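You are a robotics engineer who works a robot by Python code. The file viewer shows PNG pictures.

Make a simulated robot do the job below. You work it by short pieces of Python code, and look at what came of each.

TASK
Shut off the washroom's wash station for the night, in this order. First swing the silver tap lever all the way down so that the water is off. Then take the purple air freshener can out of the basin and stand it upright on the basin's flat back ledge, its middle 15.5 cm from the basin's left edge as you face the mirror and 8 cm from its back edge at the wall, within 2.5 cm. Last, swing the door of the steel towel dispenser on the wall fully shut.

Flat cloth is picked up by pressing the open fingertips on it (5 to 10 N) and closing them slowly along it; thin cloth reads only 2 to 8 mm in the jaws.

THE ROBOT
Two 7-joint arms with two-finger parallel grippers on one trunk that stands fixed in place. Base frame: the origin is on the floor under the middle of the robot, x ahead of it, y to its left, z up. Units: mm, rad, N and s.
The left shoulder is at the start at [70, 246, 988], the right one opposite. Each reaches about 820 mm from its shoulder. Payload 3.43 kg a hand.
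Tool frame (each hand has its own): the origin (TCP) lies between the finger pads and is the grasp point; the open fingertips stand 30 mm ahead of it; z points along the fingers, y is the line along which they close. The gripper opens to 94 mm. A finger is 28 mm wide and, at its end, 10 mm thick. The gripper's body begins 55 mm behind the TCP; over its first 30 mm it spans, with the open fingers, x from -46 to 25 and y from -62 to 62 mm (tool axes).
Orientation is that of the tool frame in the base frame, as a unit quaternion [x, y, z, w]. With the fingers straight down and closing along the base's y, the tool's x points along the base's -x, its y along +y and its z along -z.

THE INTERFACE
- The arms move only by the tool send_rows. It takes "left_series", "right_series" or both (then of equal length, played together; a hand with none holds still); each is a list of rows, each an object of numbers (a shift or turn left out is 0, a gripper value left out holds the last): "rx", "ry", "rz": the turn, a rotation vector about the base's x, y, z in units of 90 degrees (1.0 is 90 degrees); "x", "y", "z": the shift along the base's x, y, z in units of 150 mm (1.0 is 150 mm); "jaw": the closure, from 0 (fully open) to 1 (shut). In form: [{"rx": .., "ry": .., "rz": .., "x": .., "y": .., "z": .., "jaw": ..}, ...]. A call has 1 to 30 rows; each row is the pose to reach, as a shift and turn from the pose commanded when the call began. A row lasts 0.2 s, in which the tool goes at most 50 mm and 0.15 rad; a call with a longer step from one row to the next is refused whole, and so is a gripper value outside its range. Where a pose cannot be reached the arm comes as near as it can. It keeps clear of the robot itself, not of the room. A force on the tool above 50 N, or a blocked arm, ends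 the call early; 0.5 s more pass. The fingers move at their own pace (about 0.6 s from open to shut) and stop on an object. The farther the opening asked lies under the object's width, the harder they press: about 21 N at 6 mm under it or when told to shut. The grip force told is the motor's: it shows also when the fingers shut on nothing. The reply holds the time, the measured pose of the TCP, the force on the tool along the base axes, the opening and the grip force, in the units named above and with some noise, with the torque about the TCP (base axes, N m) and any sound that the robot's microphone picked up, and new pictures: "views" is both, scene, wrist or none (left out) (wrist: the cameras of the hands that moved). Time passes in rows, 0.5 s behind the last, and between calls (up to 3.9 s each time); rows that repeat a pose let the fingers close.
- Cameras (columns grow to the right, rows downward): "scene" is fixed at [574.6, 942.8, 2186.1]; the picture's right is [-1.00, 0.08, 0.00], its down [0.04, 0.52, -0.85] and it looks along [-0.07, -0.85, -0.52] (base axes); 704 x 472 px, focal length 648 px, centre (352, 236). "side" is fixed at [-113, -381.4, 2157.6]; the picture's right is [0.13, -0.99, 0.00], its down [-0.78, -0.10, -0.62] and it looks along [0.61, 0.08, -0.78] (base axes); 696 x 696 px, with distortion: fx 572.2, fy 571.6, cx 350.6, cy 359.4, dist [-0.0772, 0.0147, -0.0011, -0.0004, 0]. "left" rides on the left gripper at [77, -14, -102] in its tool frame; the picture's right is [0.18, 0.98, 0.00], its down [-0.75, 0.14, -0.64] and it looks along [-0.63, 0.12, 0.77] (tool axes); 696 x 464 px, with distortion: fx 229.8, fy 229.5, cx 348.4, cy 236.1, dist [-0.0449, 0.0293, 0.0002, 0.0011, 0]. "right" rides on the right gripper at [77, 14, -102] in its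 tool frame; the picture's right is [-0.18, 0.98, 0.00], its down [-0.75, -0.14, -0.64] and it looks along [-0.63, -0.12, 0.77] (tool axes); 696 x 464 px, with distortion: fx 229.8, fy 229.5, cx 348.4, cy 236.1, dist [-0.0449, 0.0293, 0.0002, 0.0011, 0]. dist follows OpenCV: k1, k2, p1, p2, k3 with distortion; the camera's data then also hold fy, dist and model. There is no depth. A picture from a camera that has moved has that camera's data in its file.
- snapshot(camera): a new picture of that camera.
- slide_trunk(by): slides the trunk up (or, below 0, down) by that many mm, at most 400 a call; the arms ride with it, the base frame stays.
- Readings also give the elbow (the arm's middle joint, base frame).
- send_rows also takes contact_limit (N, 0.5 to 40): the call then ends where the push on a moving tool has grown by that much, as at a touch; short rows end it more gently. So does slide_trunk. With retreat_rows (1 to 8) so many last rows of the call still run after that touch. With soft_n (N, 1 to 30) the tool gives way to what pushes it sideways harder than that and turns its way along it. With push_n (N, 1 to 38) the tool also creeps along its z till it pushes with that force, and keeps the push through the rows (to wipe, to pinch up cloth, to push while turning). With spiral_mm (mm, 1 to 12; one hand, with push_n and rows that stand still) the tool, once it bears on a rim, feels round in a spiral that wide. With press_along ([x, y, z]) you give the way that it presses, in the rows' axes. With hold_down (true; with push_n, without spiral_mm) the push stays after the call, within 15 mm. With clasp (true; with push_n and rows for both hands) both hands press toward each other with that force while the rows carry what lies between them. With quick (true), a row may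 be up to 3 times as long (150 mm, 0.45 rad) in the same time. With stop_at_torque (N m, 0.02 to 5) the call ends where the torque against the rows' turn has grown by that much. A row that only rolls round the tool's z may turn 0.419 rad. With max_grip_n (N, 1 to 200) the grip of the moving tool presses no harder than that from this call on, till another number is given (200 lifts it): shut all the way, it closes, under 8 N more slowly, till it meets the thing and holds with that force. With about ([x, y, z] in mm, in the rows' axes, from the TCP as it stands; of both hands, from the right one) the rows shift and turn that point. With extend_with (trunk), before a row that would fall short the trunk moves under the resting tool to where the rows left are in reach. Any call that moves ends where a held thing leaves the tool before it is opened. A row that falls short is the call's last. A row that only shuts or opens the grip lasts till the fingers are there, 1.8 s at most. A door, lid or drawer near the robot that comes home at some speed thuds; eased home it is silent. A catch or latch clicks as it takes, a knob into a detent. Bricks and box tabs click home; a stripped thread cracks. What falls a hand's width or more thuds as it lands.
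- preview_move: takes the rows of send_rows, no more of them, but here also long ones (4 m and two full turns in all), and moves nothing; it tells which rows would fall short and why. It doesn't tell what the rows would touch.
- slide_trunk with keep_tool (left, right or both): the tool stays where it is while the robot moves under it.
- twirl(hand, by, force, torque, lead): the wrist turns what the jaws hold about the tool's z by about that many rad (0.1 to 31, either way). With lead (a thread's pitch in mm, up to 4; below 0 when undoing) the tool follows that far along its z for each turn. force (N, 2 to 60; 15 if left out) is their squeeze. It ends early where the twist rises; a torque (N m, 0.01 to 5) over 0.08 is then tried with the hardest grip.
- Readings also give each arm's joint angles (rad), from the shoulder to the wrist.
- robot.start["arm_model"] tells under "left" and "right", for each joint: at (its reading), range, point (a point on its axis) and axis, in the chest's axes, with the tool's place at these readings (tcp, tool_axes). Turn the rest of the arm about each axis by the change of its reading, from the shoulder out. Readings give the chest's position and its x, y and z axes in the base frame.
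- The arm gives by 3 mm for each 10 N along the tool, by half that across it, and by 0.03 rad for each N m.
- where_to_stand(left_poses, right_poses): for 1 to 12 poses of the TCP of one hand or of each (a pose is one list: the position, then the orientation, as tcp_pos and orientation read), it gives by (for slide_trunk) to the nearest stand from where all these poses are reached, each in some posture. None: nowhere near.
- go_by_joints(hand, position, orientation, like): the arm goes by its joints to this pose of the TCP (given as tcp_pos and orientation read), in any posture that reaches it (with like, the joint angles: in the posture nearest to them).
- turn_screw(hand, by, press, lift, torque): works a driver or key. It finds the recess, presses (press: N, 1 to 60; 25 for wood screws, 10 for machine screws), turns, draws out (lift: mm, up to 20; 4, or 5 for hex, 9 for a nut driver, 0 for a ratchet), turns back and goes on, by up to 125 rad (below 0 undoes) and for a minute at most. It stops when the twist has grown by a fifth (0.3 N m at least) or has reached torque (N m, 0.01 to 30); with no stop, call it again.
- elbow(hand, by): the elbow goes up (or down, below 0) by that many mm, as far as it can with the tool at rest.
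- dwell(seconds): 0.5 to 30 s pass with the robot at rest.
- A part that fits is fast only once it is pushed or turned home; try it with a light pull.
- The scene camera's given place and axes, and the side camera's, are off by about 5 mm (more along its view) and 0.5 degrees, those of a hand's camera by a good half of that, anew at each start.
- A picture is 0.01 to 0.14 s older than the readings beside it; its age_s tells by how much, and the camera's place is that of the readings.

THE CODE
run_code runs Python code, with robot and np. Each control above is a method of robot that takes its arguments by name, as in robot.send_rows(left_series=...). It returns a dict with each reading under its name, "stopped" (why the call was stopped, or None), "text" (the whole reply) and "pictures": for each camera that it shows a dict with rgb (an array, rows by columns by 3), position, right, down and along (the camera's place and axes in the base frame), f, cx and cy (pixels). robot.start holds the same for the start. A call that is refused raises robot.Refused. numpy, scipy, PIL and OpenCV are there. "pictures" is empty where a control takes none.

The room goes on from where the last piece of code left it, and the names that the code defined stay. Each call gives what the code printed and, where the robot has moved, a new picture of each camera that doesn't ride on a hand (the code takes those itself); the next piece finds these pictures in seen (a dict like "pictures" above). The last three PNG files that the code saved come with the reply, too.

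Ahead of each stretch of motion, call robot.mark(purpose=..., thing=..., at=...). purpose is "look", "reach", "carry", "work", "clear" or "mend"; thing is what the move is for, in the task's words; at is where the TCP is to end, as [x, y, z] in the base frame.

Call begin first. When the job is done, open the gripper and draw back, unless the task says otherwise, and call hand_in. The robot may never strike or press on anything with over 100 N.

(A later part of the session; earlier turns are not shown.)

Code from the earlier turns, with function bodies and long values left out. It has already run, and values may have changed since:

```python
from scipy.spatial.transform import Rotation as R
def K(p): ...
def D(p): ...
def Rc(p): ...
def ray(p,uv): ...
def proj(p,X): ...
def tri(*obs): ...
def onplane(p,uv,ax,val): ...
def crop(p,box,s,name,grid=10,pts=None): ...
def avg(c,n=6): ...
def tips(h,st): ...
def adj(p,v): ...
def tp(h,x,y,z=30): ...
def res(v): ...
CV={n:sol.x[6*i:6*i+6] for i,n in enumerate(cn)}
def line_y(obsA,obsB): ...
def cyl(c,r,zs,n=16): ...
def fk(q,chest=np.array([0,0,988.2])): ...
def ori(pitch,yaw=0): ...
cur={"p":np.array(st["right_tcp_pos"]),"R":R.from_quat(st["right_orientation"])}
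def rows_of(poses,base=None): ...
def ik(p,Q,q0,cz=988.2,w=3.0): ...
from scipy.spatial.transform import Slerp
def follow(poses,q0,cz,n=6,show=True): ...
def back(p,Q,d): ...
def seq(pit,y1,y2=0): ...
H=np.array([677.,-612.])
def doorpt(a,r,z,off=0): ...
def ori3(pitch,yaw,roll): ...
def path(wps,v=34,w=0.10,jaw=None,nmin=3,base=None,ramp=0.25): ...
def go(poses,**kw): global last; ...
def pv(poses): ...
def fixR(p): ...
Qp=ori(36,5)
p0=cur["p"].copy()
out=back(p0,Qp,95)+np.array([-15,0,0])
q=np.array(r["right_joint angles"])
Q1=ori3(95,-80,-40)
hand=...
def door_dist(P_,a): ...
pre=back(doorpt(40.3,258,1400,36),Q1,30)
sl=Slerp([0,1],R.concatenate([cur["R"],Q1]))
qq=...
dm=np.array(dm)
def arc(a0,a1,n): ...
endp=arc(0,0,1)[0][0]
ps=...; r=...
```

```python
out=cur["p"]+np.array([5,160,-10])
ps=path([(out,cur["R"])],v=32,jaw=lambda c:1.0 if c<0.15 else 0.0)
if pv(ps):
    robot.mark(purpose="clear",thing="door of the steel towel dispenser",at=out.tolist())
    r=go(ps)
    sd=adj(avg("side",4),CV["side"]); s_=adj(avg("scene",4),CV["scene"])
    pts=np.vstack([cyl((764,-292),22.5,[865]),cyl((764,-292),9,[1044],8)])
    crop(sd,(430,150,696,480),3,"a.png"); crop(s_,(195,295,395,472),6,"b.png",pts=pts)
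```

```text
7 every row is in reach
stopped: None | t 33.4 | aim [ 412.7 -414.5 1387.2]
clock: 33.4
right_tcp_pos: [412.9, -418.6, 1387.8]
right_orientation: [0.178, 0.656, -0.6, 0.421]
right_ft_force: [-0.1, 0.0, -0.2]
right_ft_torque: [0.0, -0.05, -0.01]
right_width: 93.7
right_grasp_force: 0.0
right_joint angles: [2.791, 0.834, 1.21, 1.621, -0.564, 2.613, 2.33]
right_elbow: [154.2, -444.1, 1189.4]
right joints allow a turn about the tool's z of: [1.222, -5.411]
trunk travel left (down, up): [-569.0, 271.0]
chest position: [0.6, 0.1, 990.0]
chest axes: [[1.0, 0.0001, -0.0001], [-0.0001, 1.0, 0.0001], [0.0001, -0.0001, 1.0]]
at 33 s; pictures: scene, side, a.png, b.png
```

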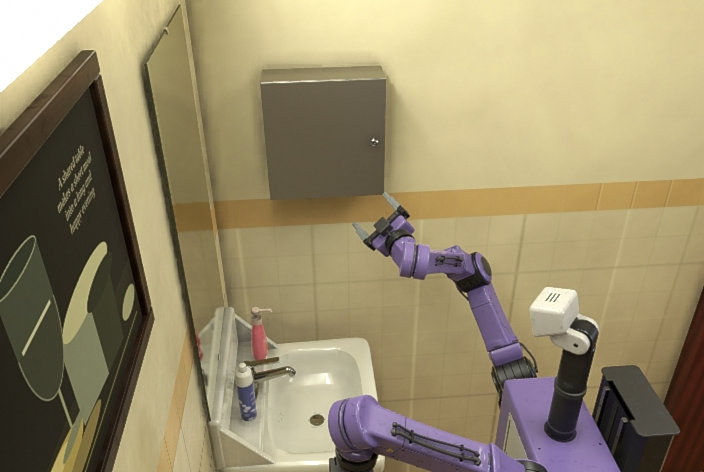

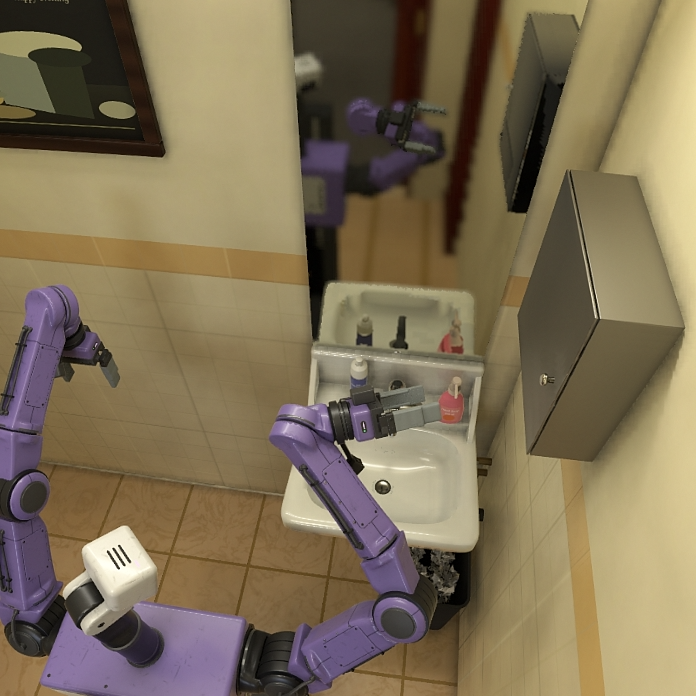

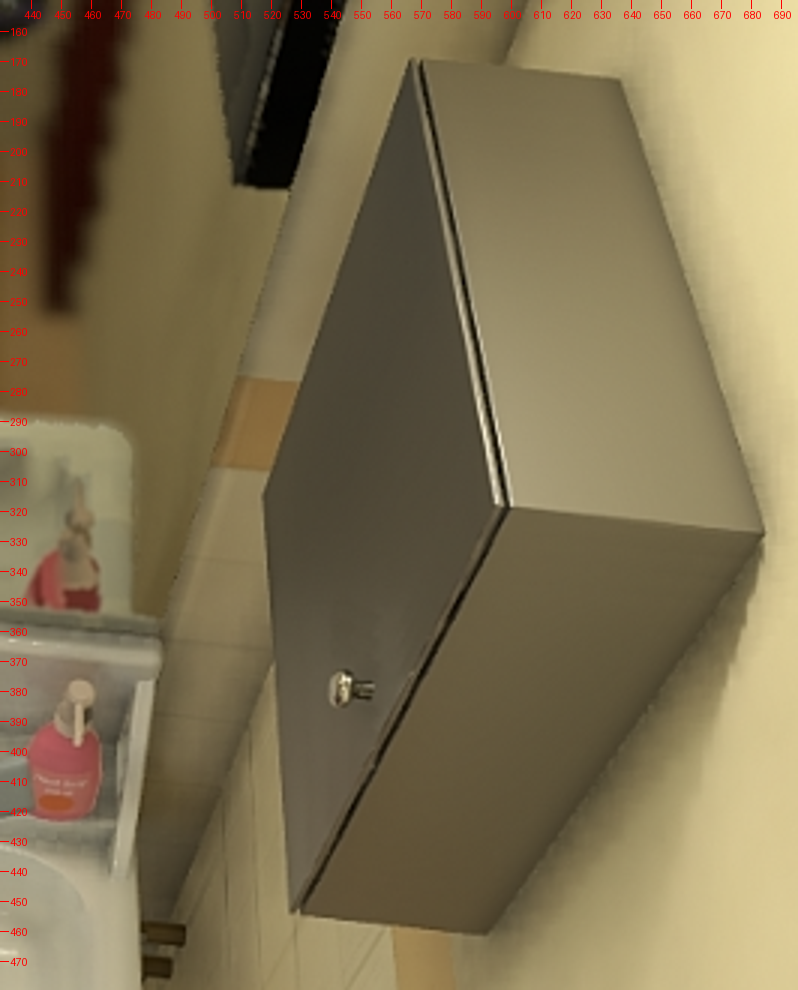

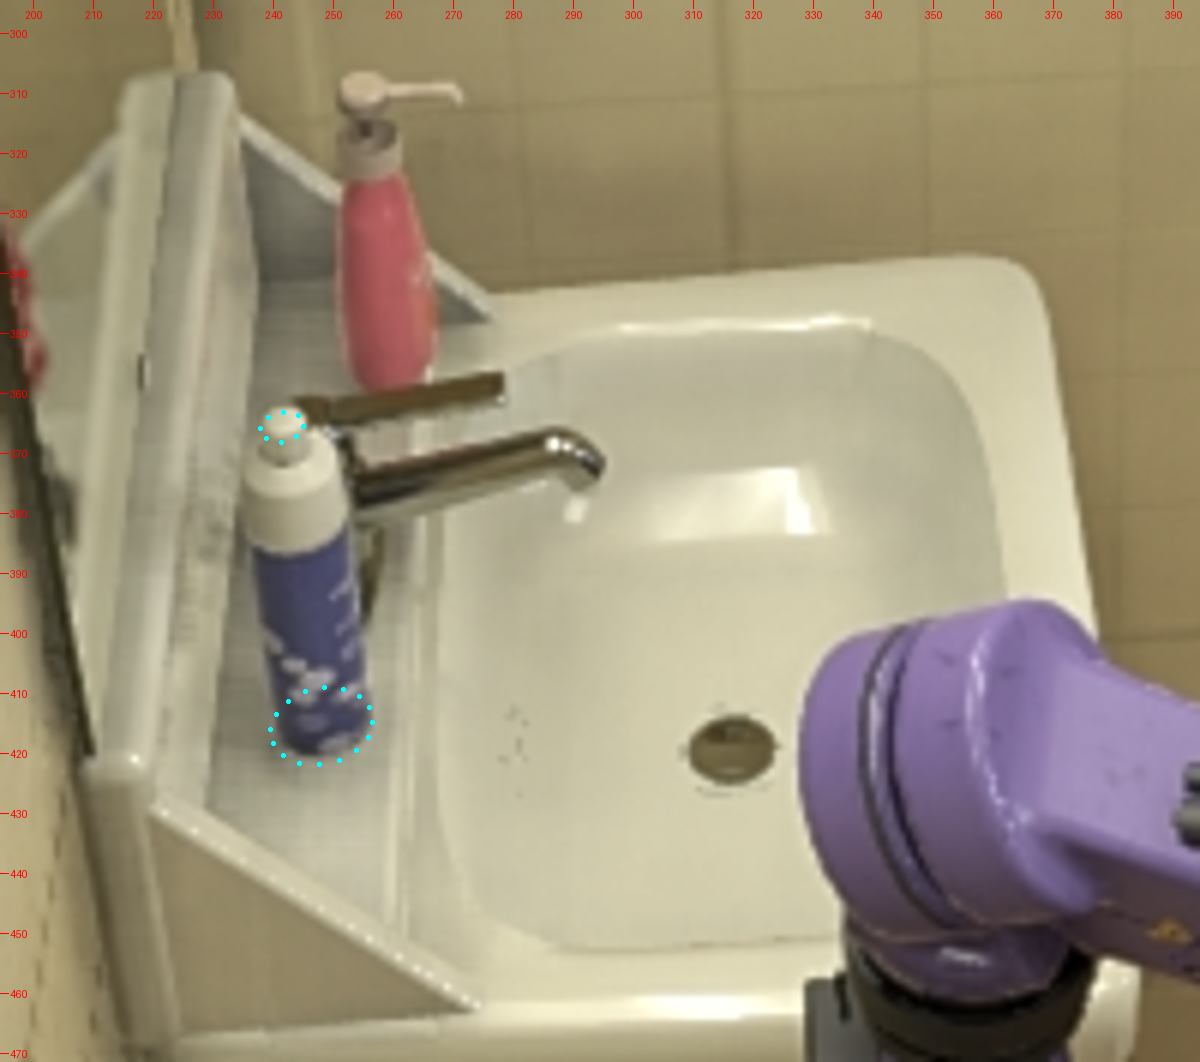

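Request:
hand_in()

```text
Handed in.
```

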